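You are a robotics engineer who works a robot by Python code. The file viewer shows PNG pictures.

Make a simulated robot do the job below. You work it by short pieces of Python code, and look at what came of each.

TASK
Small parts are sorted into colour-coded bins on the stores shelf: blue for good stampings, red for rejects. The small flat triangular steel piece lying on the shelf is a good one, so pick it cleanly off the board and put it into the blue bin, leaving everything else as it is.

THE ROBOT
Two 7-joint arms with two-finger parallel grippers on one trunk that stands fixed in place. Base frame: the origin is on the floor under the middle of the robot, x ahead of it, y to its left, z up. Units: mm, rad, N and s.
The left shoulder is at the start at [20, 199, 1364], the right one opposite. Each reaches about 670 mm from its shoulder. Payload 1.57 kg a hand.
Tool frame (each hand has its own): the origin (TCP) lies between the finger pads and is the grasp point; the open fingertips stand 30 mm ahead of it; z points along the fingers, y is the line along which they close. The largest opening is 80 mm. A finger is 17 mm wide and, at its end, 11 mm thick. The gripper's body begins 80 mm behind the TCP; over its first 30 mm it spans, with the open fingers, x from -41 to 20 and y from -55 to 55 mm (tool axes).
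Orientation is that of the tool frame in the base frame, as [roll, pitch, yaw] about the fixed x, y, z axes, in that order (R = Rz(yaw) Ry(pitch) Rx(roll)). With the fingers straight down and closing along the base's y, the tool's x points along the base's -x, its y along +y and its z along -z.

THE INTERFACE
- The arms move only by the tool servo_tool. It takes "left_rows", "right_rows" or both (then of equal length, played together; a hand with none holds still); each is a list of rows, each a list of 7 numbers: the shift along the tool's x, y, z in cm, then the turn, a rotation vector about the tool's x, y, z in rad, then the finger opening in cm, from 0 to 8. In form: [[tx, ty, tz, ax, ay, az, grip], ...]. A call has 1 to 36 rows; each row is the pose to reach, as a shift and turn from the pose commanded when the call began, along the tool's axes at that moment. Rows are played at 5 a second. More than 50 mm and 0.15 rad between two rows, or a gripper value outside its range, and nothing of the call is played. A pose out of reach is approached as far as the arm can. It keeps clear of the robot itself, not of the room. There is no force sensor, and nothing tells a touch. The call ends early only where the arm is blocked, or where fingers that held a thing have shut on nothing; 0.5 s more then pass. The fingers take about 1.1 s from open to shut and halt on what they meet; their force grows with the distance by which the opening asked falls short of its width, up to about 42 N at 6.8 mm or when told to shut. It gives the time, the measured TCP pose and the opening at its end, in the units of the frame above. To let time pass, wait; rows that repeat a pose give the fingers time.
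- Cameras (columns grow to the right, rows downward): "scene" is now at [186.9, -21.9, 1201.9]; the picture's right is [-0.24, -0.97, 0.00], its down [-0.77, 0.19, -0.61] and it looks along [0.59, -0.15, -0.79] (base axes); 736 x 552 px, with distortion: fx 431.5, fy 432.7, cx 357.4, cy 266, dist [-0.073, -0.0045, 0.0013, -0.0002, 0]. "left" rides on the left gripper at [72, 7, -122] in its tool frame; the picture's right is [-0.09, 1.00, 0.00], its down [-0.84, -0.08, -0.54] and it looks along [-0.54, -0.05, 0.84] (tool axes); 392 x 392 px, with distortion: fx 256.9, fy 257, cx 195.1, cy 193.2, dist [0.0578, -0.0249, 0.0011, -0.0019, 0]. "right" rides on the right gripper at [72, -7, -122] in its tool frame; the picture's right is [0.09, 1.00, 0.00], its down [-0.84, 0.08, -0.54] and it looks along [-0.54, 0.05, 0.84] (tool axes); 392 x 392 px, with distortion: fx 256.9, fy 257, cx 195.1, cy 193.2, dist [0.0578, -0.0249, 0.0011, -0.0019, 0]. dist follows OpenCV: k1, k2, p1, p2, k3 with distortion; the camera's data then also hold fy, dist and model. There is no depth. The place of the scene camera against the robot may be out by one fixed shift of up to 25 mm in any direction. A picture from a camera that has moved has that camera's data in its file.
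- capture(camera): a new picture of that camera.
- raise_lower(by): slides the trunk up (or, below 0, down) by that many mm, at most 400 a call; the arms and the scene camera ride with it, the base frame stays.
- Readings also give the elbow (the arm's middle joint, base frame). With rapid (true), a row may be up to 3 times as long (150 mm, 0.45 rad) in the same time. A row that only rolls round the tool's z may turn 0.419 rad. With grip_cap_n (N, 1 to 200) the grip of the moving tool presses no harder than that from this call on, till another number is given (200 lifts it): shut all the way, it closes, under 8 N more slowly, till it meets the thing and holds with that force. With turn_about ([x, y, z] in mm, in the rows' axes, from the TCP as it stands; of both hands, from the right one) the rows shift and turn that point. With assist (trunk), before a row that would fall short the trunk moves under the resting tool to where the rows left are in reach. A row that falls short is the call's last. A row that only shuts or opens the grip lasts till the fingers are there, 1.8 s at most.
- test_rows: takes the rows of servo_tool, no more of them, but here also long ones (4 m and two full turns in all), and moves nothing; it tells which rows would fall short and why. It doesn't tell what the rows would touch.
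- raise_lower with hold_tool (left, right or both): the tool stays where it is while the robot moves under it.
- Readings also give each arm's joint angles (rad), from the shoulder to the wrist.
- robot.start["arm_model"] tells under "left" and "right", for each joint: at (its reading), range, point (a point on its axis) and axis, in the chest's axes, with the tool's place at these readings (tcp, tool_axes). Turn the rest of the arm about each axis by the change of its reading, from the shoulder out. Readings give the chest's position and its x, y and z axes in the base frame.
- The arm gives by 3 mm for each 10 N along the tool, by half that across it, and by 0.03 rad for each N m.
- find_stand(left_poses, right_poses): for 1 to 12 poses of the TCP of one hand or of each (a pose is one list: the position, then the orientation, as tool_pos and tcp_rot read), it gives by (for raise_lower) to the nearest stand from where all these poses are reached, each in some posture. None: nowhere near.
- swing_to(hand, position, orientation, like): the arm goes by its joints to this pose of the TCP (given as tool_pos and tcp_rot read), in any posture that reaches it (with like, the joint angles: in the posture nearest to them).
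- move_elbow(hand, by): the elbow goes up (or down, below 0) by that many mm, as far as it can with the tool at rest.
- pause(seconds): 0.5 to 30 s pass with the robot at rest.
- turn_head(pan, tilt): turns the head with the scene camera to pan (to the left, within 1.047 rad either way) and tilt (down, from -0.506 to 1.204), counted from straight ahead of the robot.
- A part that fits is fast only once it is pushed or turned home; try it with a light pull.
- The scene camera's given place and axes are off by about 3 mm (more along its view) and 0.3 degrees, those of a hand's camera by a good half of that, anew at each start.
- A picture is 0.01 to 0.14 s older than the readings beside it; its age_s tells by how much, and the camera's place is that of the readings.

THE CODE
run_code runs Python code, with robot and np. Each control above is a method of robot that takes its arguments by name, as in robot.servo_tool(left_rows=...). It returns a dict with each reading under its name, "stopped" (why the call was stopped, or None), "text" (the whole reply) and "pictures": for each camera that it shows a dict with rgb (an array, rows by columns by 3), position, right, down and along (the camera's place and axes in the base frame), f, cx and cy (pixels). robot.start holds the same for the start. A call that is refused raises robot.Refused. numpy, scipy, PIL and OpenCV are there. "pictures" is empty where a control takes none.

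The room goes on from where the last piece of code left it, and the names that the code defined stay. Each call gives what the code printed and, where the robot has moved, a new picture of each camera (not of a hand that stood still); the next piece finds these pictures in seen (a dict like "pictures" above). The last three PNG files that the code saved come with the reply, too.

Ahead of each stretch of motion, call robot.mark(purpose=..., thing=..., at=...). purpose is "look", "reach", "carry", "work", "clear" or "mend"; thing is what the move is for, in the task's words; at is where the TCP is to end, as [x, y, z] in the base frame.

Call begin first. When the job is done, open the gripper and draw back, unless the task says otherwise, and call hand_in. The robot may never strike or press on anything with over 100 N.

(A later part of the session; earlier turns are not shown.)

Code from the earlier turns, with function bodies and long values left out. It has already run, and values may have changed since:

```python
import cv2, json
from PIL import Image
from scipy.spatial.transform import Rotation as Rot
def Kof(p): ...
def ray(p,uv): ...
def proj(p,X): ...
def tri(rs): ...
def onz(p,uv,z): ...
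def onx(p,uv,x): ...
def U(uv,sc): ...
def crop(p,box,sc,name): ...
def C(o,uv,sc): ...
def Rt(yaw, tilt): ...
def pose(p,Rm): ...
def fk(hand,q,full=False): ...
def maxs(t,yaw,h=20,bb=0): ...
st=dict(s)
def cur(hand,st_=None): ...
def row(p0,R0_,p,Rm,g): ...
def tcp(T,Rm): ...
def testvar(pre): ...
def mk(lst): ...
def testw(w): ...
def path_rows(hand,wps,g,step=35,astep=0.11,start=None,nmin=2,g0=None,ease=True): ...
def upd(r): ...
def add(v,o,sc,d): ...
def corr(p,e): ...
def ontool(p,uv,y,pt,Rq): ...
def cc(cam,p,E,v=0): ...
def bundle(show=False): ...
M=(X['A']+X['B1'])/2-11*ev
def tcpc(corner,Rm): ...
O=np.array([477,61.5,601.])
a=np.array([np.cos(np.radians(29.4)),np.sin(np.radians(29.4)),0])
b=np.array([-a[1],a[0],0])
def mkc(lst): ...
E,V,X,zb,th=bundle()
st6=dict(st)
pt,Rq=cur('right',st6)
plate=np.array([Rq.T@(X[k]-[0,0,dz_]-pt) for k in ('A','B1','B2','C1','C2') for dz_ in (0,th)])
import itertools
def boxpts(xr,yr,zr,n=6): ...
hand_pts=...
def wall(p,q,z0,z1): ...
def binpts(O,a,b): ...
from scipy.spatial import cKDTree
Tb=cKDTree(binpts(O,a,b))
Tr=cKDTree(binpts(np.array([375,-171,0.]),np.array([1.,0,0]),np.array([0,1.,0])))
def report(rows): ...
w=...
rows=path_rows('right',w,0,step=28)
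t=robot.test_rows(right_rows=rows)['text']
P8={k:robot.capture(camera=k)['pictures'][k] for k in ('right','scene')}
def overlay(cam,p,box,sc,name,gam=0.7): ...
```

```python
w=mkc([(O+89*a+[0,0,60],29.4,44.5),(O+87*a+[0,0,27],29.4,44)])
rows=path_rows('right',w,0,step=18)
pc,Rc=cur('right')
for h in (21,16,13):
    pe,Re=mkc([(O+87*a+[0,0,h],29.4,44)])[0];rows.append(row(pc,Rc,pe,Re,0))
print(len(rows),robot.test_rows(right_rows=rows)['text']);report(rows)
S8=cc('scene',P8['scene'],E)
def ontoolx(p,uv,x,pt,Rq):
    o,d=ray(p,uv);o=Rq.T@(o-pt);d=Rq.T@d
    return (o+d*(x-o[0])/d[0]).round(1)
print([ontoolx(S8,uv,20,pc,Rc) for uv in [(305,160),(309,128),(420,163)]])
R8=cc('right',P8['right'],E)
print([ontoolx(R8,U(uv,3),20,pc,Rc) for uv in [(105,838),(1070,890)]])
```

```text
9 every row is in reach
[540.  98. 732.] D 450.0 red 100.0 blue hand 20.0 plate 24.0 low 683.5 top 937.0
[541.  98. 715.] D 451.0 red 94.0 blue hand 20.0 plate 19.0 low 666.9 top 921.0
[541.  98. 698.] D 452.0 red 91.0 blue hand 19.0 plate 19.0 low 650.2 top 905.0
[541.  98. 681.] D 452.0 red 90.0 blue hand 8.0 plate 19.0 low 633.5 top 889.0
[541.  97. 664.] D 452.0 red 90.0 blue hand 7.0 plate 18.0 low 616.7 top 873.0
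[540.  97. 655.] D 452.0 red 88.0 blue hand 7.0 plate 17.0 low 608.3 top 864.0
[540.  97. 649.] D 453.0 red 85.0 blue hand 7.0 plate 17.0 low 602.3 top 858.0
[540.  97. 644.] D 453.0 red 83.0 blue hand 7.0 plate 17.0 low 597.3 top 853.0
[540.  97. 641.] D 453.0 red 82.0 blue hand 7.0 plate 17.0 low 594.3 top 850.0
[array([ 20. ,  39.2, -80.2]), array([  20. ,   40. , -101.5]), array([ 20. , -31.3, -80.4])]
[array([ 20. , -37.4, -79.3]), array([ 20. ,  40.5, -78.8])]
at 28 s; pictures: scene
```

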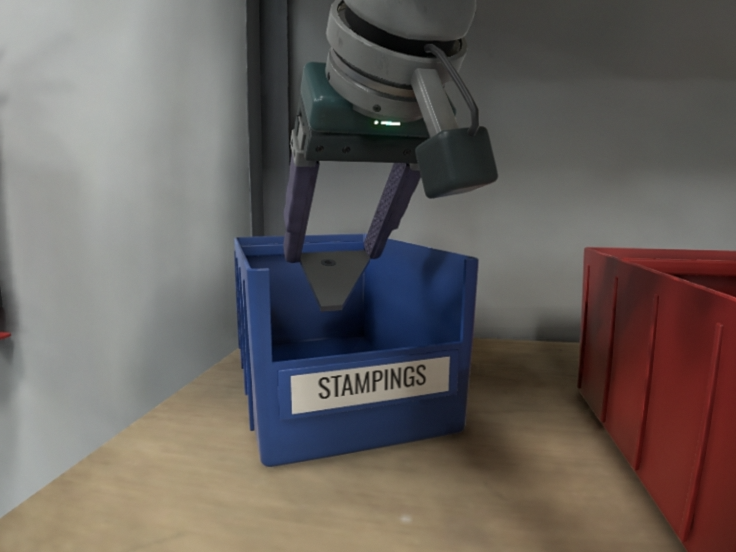

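```python
rows=rows[:6]
for h in (22,18):
    pe,Re=mkc([(O+87*a+[0,0,h],29.4,44)])[0];rows.append(row(pc,Rc,pe,Re,0))
robot.mark(purpose='carry',thing='triangular steel piece',at=pe.tolist())
r=upd(robot.servo_tool(right_rows=rows));print(pe)
P9={k:robot.capture(camera=k)['pictures'][k] for k in ('right','scene')};st9=dict(st)
crop(P9['right'],(110,15,290,195),6,'c2.png')
overlay('scene',P9['scene'],(220,210,520,480),4,'c1.png')
```

```text
time: 29.5
left_tool_pos: [185.2, 275.4, 470.5]
left_tcp_rot: [-3.141, 0.0, 3.14]
left_finger_gap: 80.0
left_joint angles: [0.449, 1.393, -1.159, 2.302, 0.942, -1.192, 0.993]
left_elbow: [59.2, 427.7, 774.7]
right_tool_pos: [539.3, 95.5, 647.4]
right_tcp_rot: [-3.138, 0.772, -2.629]
right_finger_gap: 55.0
right_joint angles: [1.234, -0.302, -0.799, 0.651, 0.49, -1.011, 0.25]
right_elbow: [231.0, -110.6, 773.5]
right joints allow a turn about the tool's z of: [2.793, -3.491]
trunk travel left (down, up): [-205.0, 1035.0]
chest position: [0.0, -0.4, 832.2]
chest axes: [[1.0, 0.0, 0.0003], [0.0, 1.0, 0.0001], [-0.0003, -0.0001, 1.0]]
head pan, tilt: [0.201, 0.15]
[539.967  96.98  646.485]
at 29 s; pictures: scene, right, c2.png, c1.png
```

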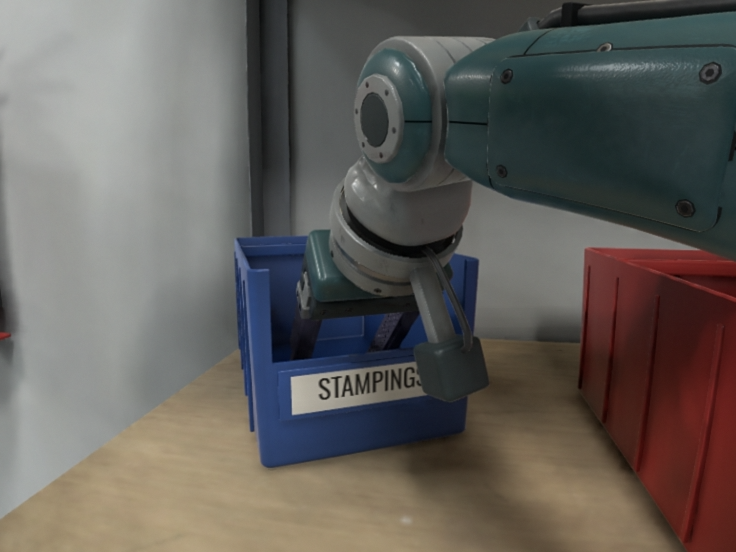

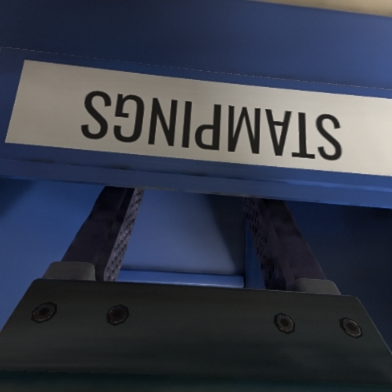

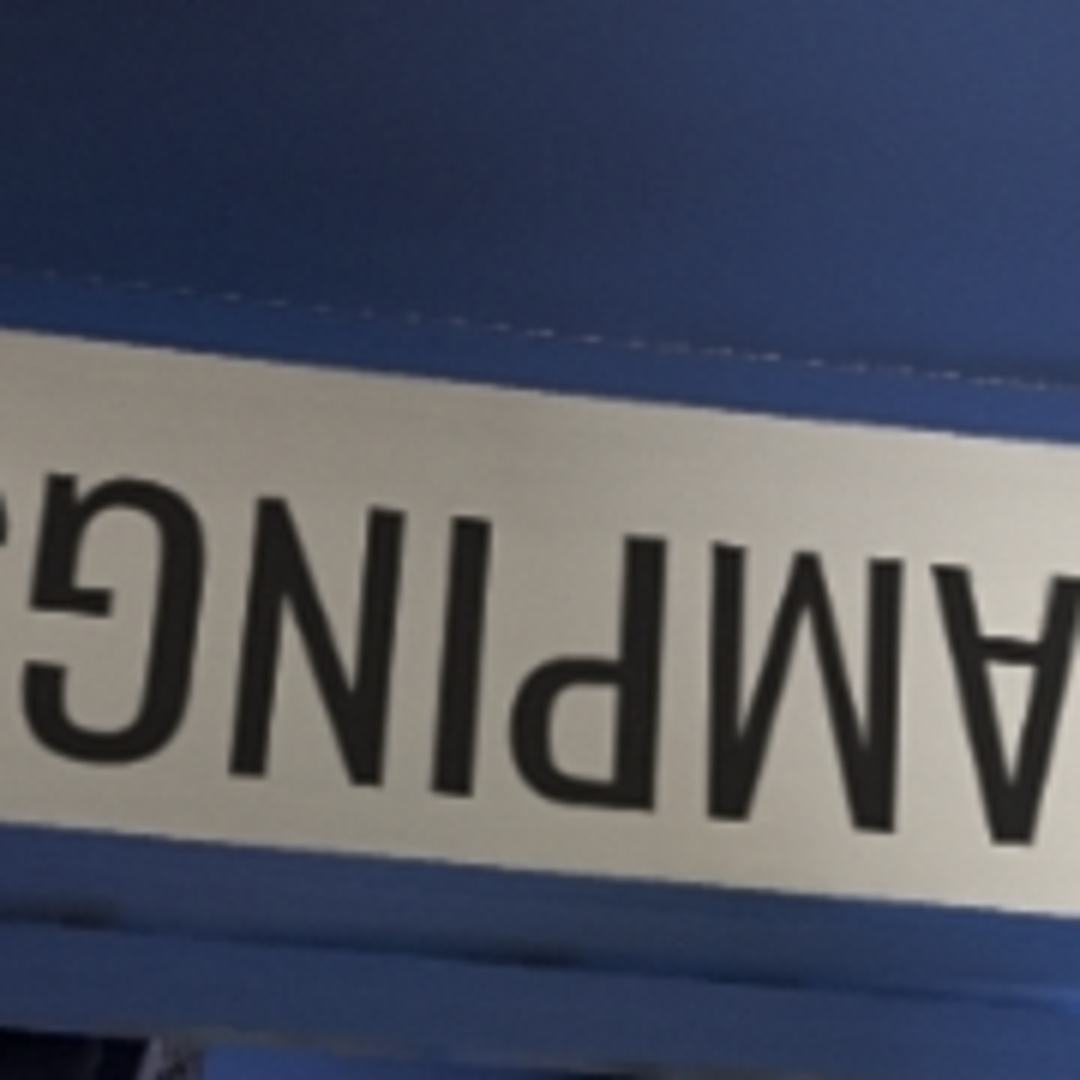

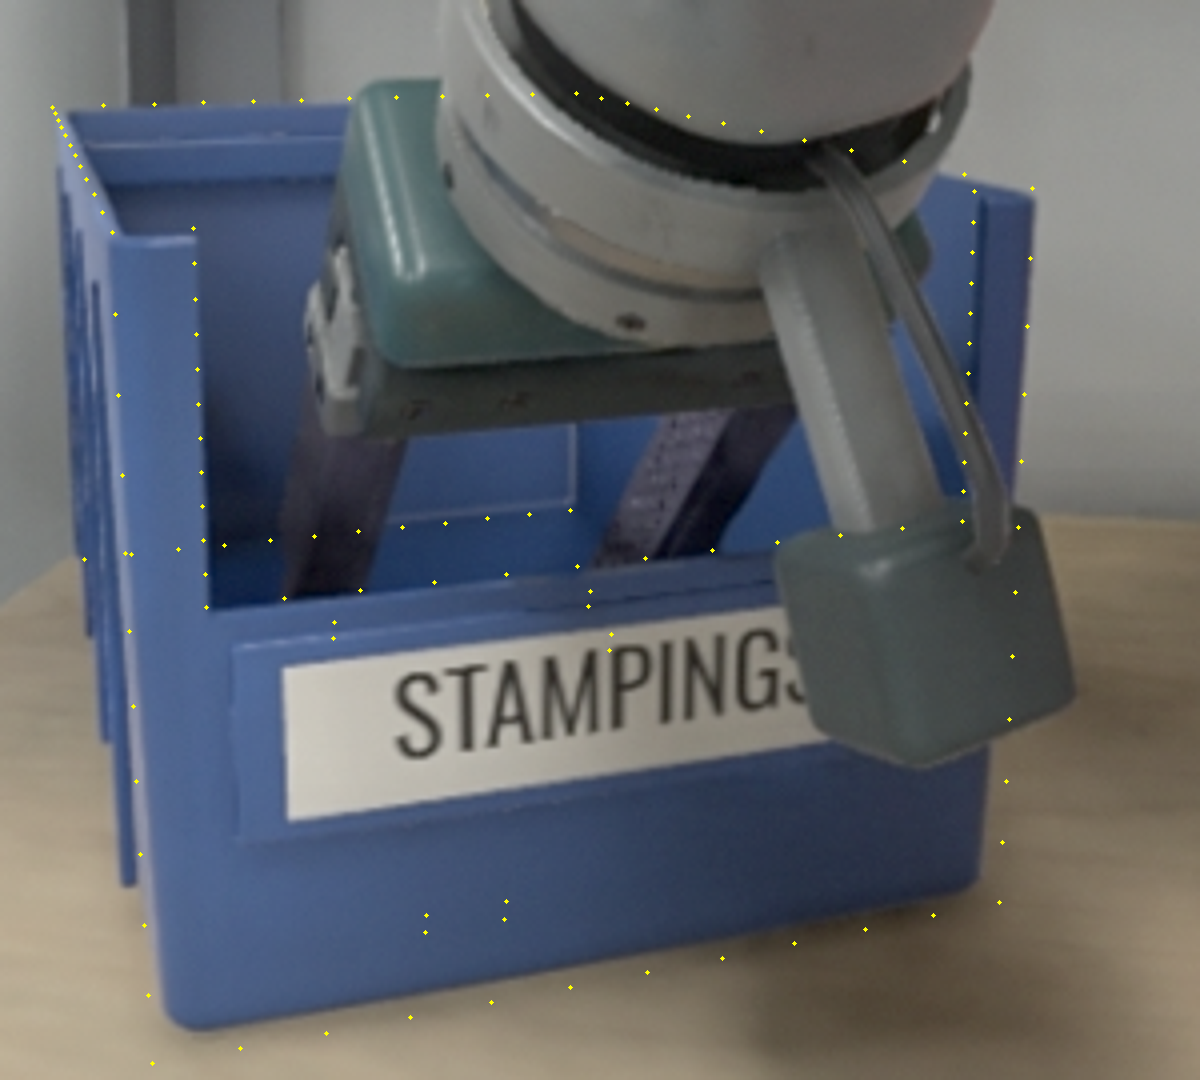

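```python
pc,Rc=cur('right')
wout=mkc([(O+80*a+[0,0,55],29.4,44),(O+50*a+[0,0,120],29.4,41),(O-20*a+[0,0,160],29.4,37)])
ro_=path_rows('right',wout,6.8,step=28);print(robot.test_rows(right_rows=ro_)['text']);report(ro_)
dv=np.array([0,0,-8.])+1.5*a
robot.mark(purpose='carry',thing='triangular steel piece',at=(pc+dv).tolist())
r=upd(robot.servo_tool(right_rows=[row(pc,Rc,pc+dv*f,Rc,0) for f in (.35,.7,1)]))
if r['stopped'] is None:
    robot.mark(purpose='clear',thing='triangular steel piece',at=(pc+dv).tolist())
    r=upd(robot.servo_tool(right_rows=[[0,0,0,0,0,0,g] for g in (5.8,6.8)]))
```

```text
every row is in reach
[538.  95. 661.] D 450.0 red 88.0 blue hand 7.0 plate 14.0 low 613.5 top 870.0
[533.  93. 687.] D 445.0 red 86.0 blue hand 11.0 plate 9.0 low 639.9 top 896.0
[526.  89. 714.] D 441.0 red 90.0 blue hand 20.0 plate 1.0 low 667.6 top 926.0
[515.  83. 738.] D 436.0 red 96.0 blue hand 23.0 plate 26.0 low 693.4 top 953.0
[503.  76. 757.] D 428.0 red 101.0 blue hand 23.0 plate 42.0 low 713.3 top 975.0
[485.  66. 773.] D 416.0 red 106.0 blue hand 30.0 plate 42.0 low 730.3 top 994.0
[462.  53. 785.] D 399.0 red 115.0 blue hand 36.0 plate 47.0 low 744.1 top 1009.0
[450.  46. 790.] D 389.0 red 114.0 blue hand 45.0 plate 52.0 low 749.5 top 1015.0
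time: 30.3
left_tool_pos: [184.7, 274.9, 470.4]
left_tcp_rot: [-3.141, 0.0, 3.14]
left_finger_gap: 80.0
left_joint angles: [0.449, 1.393, -1.159, 2.302, 0.942, -1.192, 0.993]
left_elbow: [59.2, 427.7, 774.7]
right_tool_pos: [541.7, 96.6, 639.5]
right_tcp_rot: [3.141, 0.767, -2.629]
right_finger_gap: 55.0
right_joint angles: [1.244, -0.328, -0.794, 0.574, 0.497, -0.963, 0.227]
right_elbow: [233.1, -107.3, 779.0]
right joints allow a turn about the tool's z of: [2.793, -3.316]
trunk travel left (down, up): [-205.0, 1035.0]
chest position: [-0.4, -0.7, 832.1]
chest axes: [[1.0, 0.0, 0.0], [0.0, 1.0, -0.0002], [0.0, 0.0002, 1.0]]
head pan, tilt: [0.201, 0.15]
time: 31.3
left_tool_pos: [184.7, 275.2, 470.5]
left_tcp_rot: [-3.141, 0.0, 3.14]
left_finger_gap: 80.0
left_joint angles: [0.449, 1.393, -1.159, 2.302, 0.942, -1.192, 0.993]
left_elbow: [59.2, 427.7, 774.7]
right_tool_pos: [540.7, 97.8, 638.8]
right_tcp_rot: [3.141, 0.771, -2.629]
right_finger_gap: 68.1
right_joint angles: [1.244, -0.328, -0.794, 0.576, 0.497, -0.963, 0.227]
right_elbow: [233.1, -107.3, 779.0]
right joints allow a turn about the tool's z of: [2.793, -3.316]
trunk travel left (down, up): [-205.0, 1035.0]
chest position: [-0.4, -0.5, 832.1]
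chest axes: [[1.0, 0.0, 0.0], [0.0, 1.0, 0.0], [0.0, 0.0, 1.0]]
head pan, tilt: [0.201, 0.15]
at 31 s; pictures: scene, right
```

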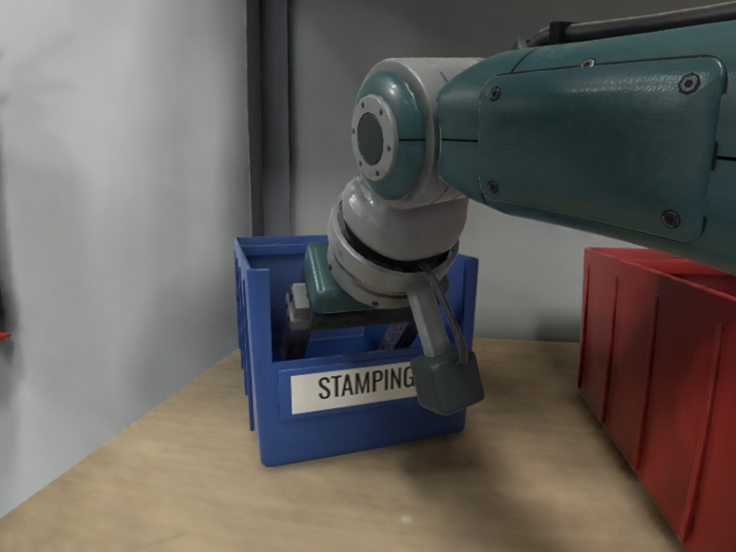

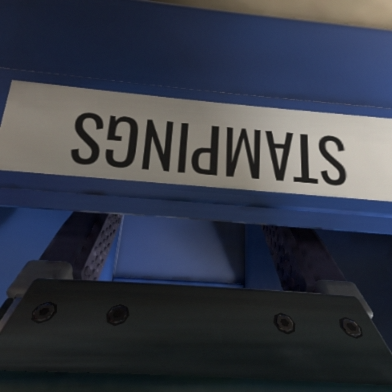

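```python
ro_=path_rows('right',wout,6.8,step=28)
for rw in ro_[-3:]: rw[6]=8.0
t=robot.test_rows(right_rows=ro_)['text'];print(t)
if t=='every row is in reach':
    robot.mark(purpose='clear',thing='blue bin',at=wout[-1][0].tolist())
    r=upd(robot.servo_tool(right_rows=ro_))
    p=robot.capture(camera='right')['pictures']['right']
    Image.fromarray((255*(p['rgb']/255.)**.7).astype(np.uint8)).resize((1176,1176),Image.LANCZOS).save('c1.png')
```

```text
every row is in reach
time: 33.6
left_tool_pos: [184.7, 275.3, 470.5]
left_tcp_rot: [-3.141, 0.0, 3.14]
left_finger_gap: 80.0
left_joint angles: [0.45, 1.396, -1.157, 2.306, 0.946, -1.194, 0.993]
left_elbow: [58.8, 428.0, 775.6]
right_tool_pos: [451.1, 46.5, 790.6]
right_tcp_rot: [3.141, 0.644, -2.63]
right_finger_gap: 79.8
right_joint angles: [1.395, -0.11, -0.693, 1.356, 0.684, -1.812, 0.456]
right_elbow: [256.2, -154.3, 808.1]
right joints allow a turn about the tool's z of: [2.793, -1.745]
trunk travel left (down, up): [-205.0, 1035.0]
chest position: [-0.0, 0.0, 831.6]
chest axes: [[1.0, 0.0, 0.0], [0.0, 1.0, 0.0001], [0.0, -0.0001, 1.0]]
head pan, tilt: [0.201, 0.15]
at 34 s; pictures: scene, right, c1.png
```

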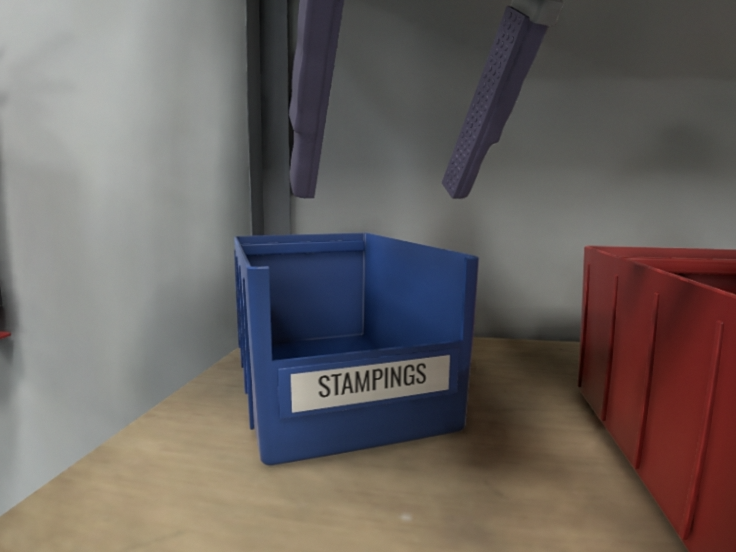

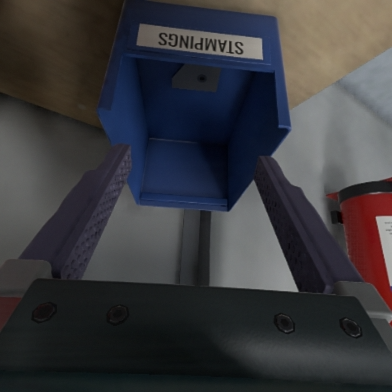

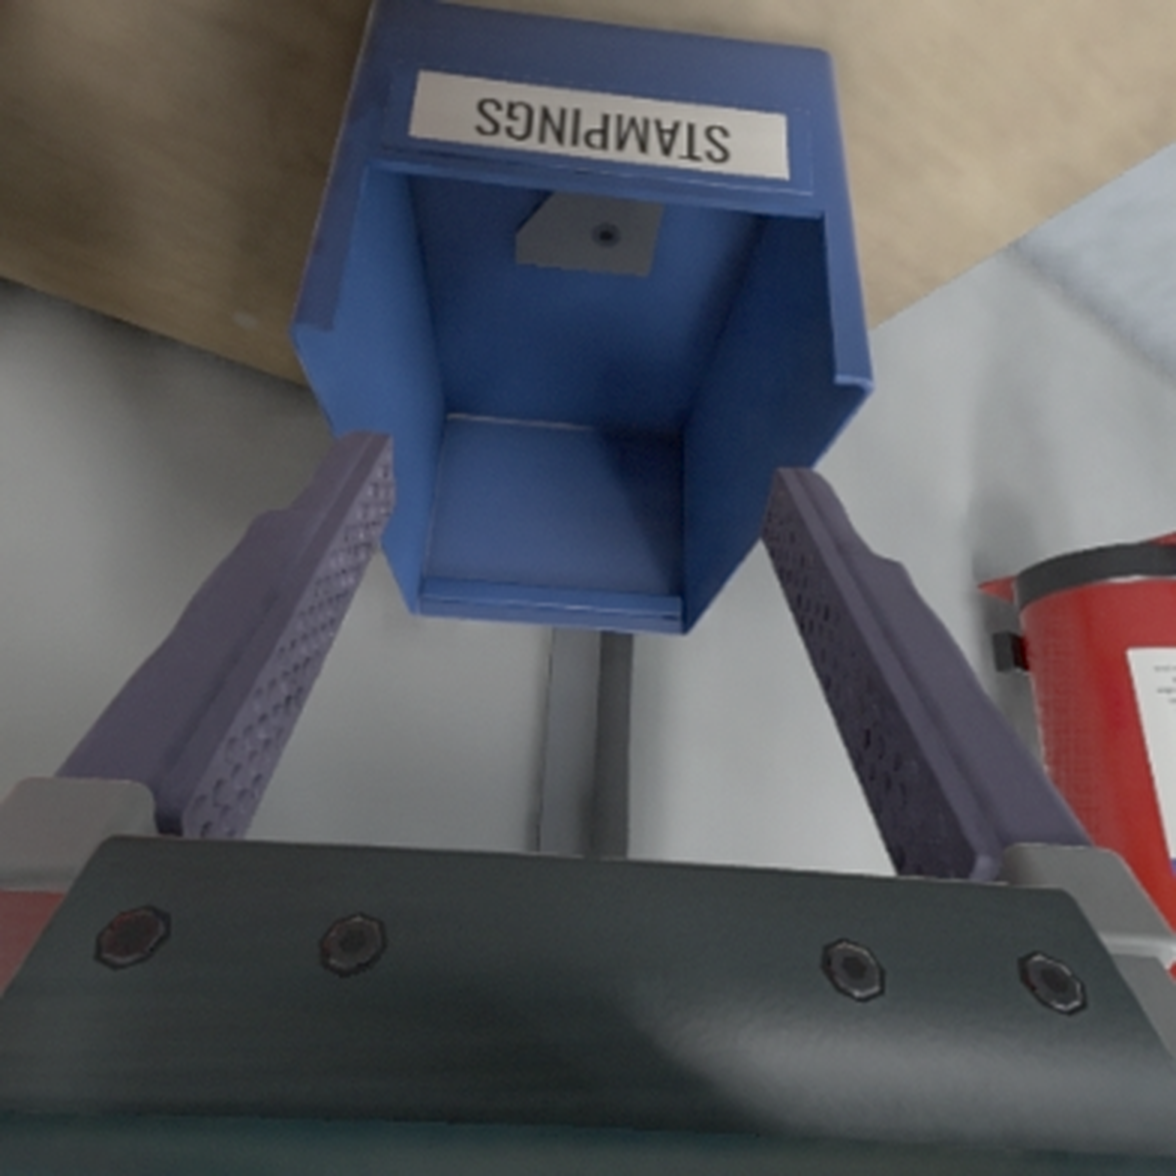

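Request:
hand_in()

```text
Handed in.
```

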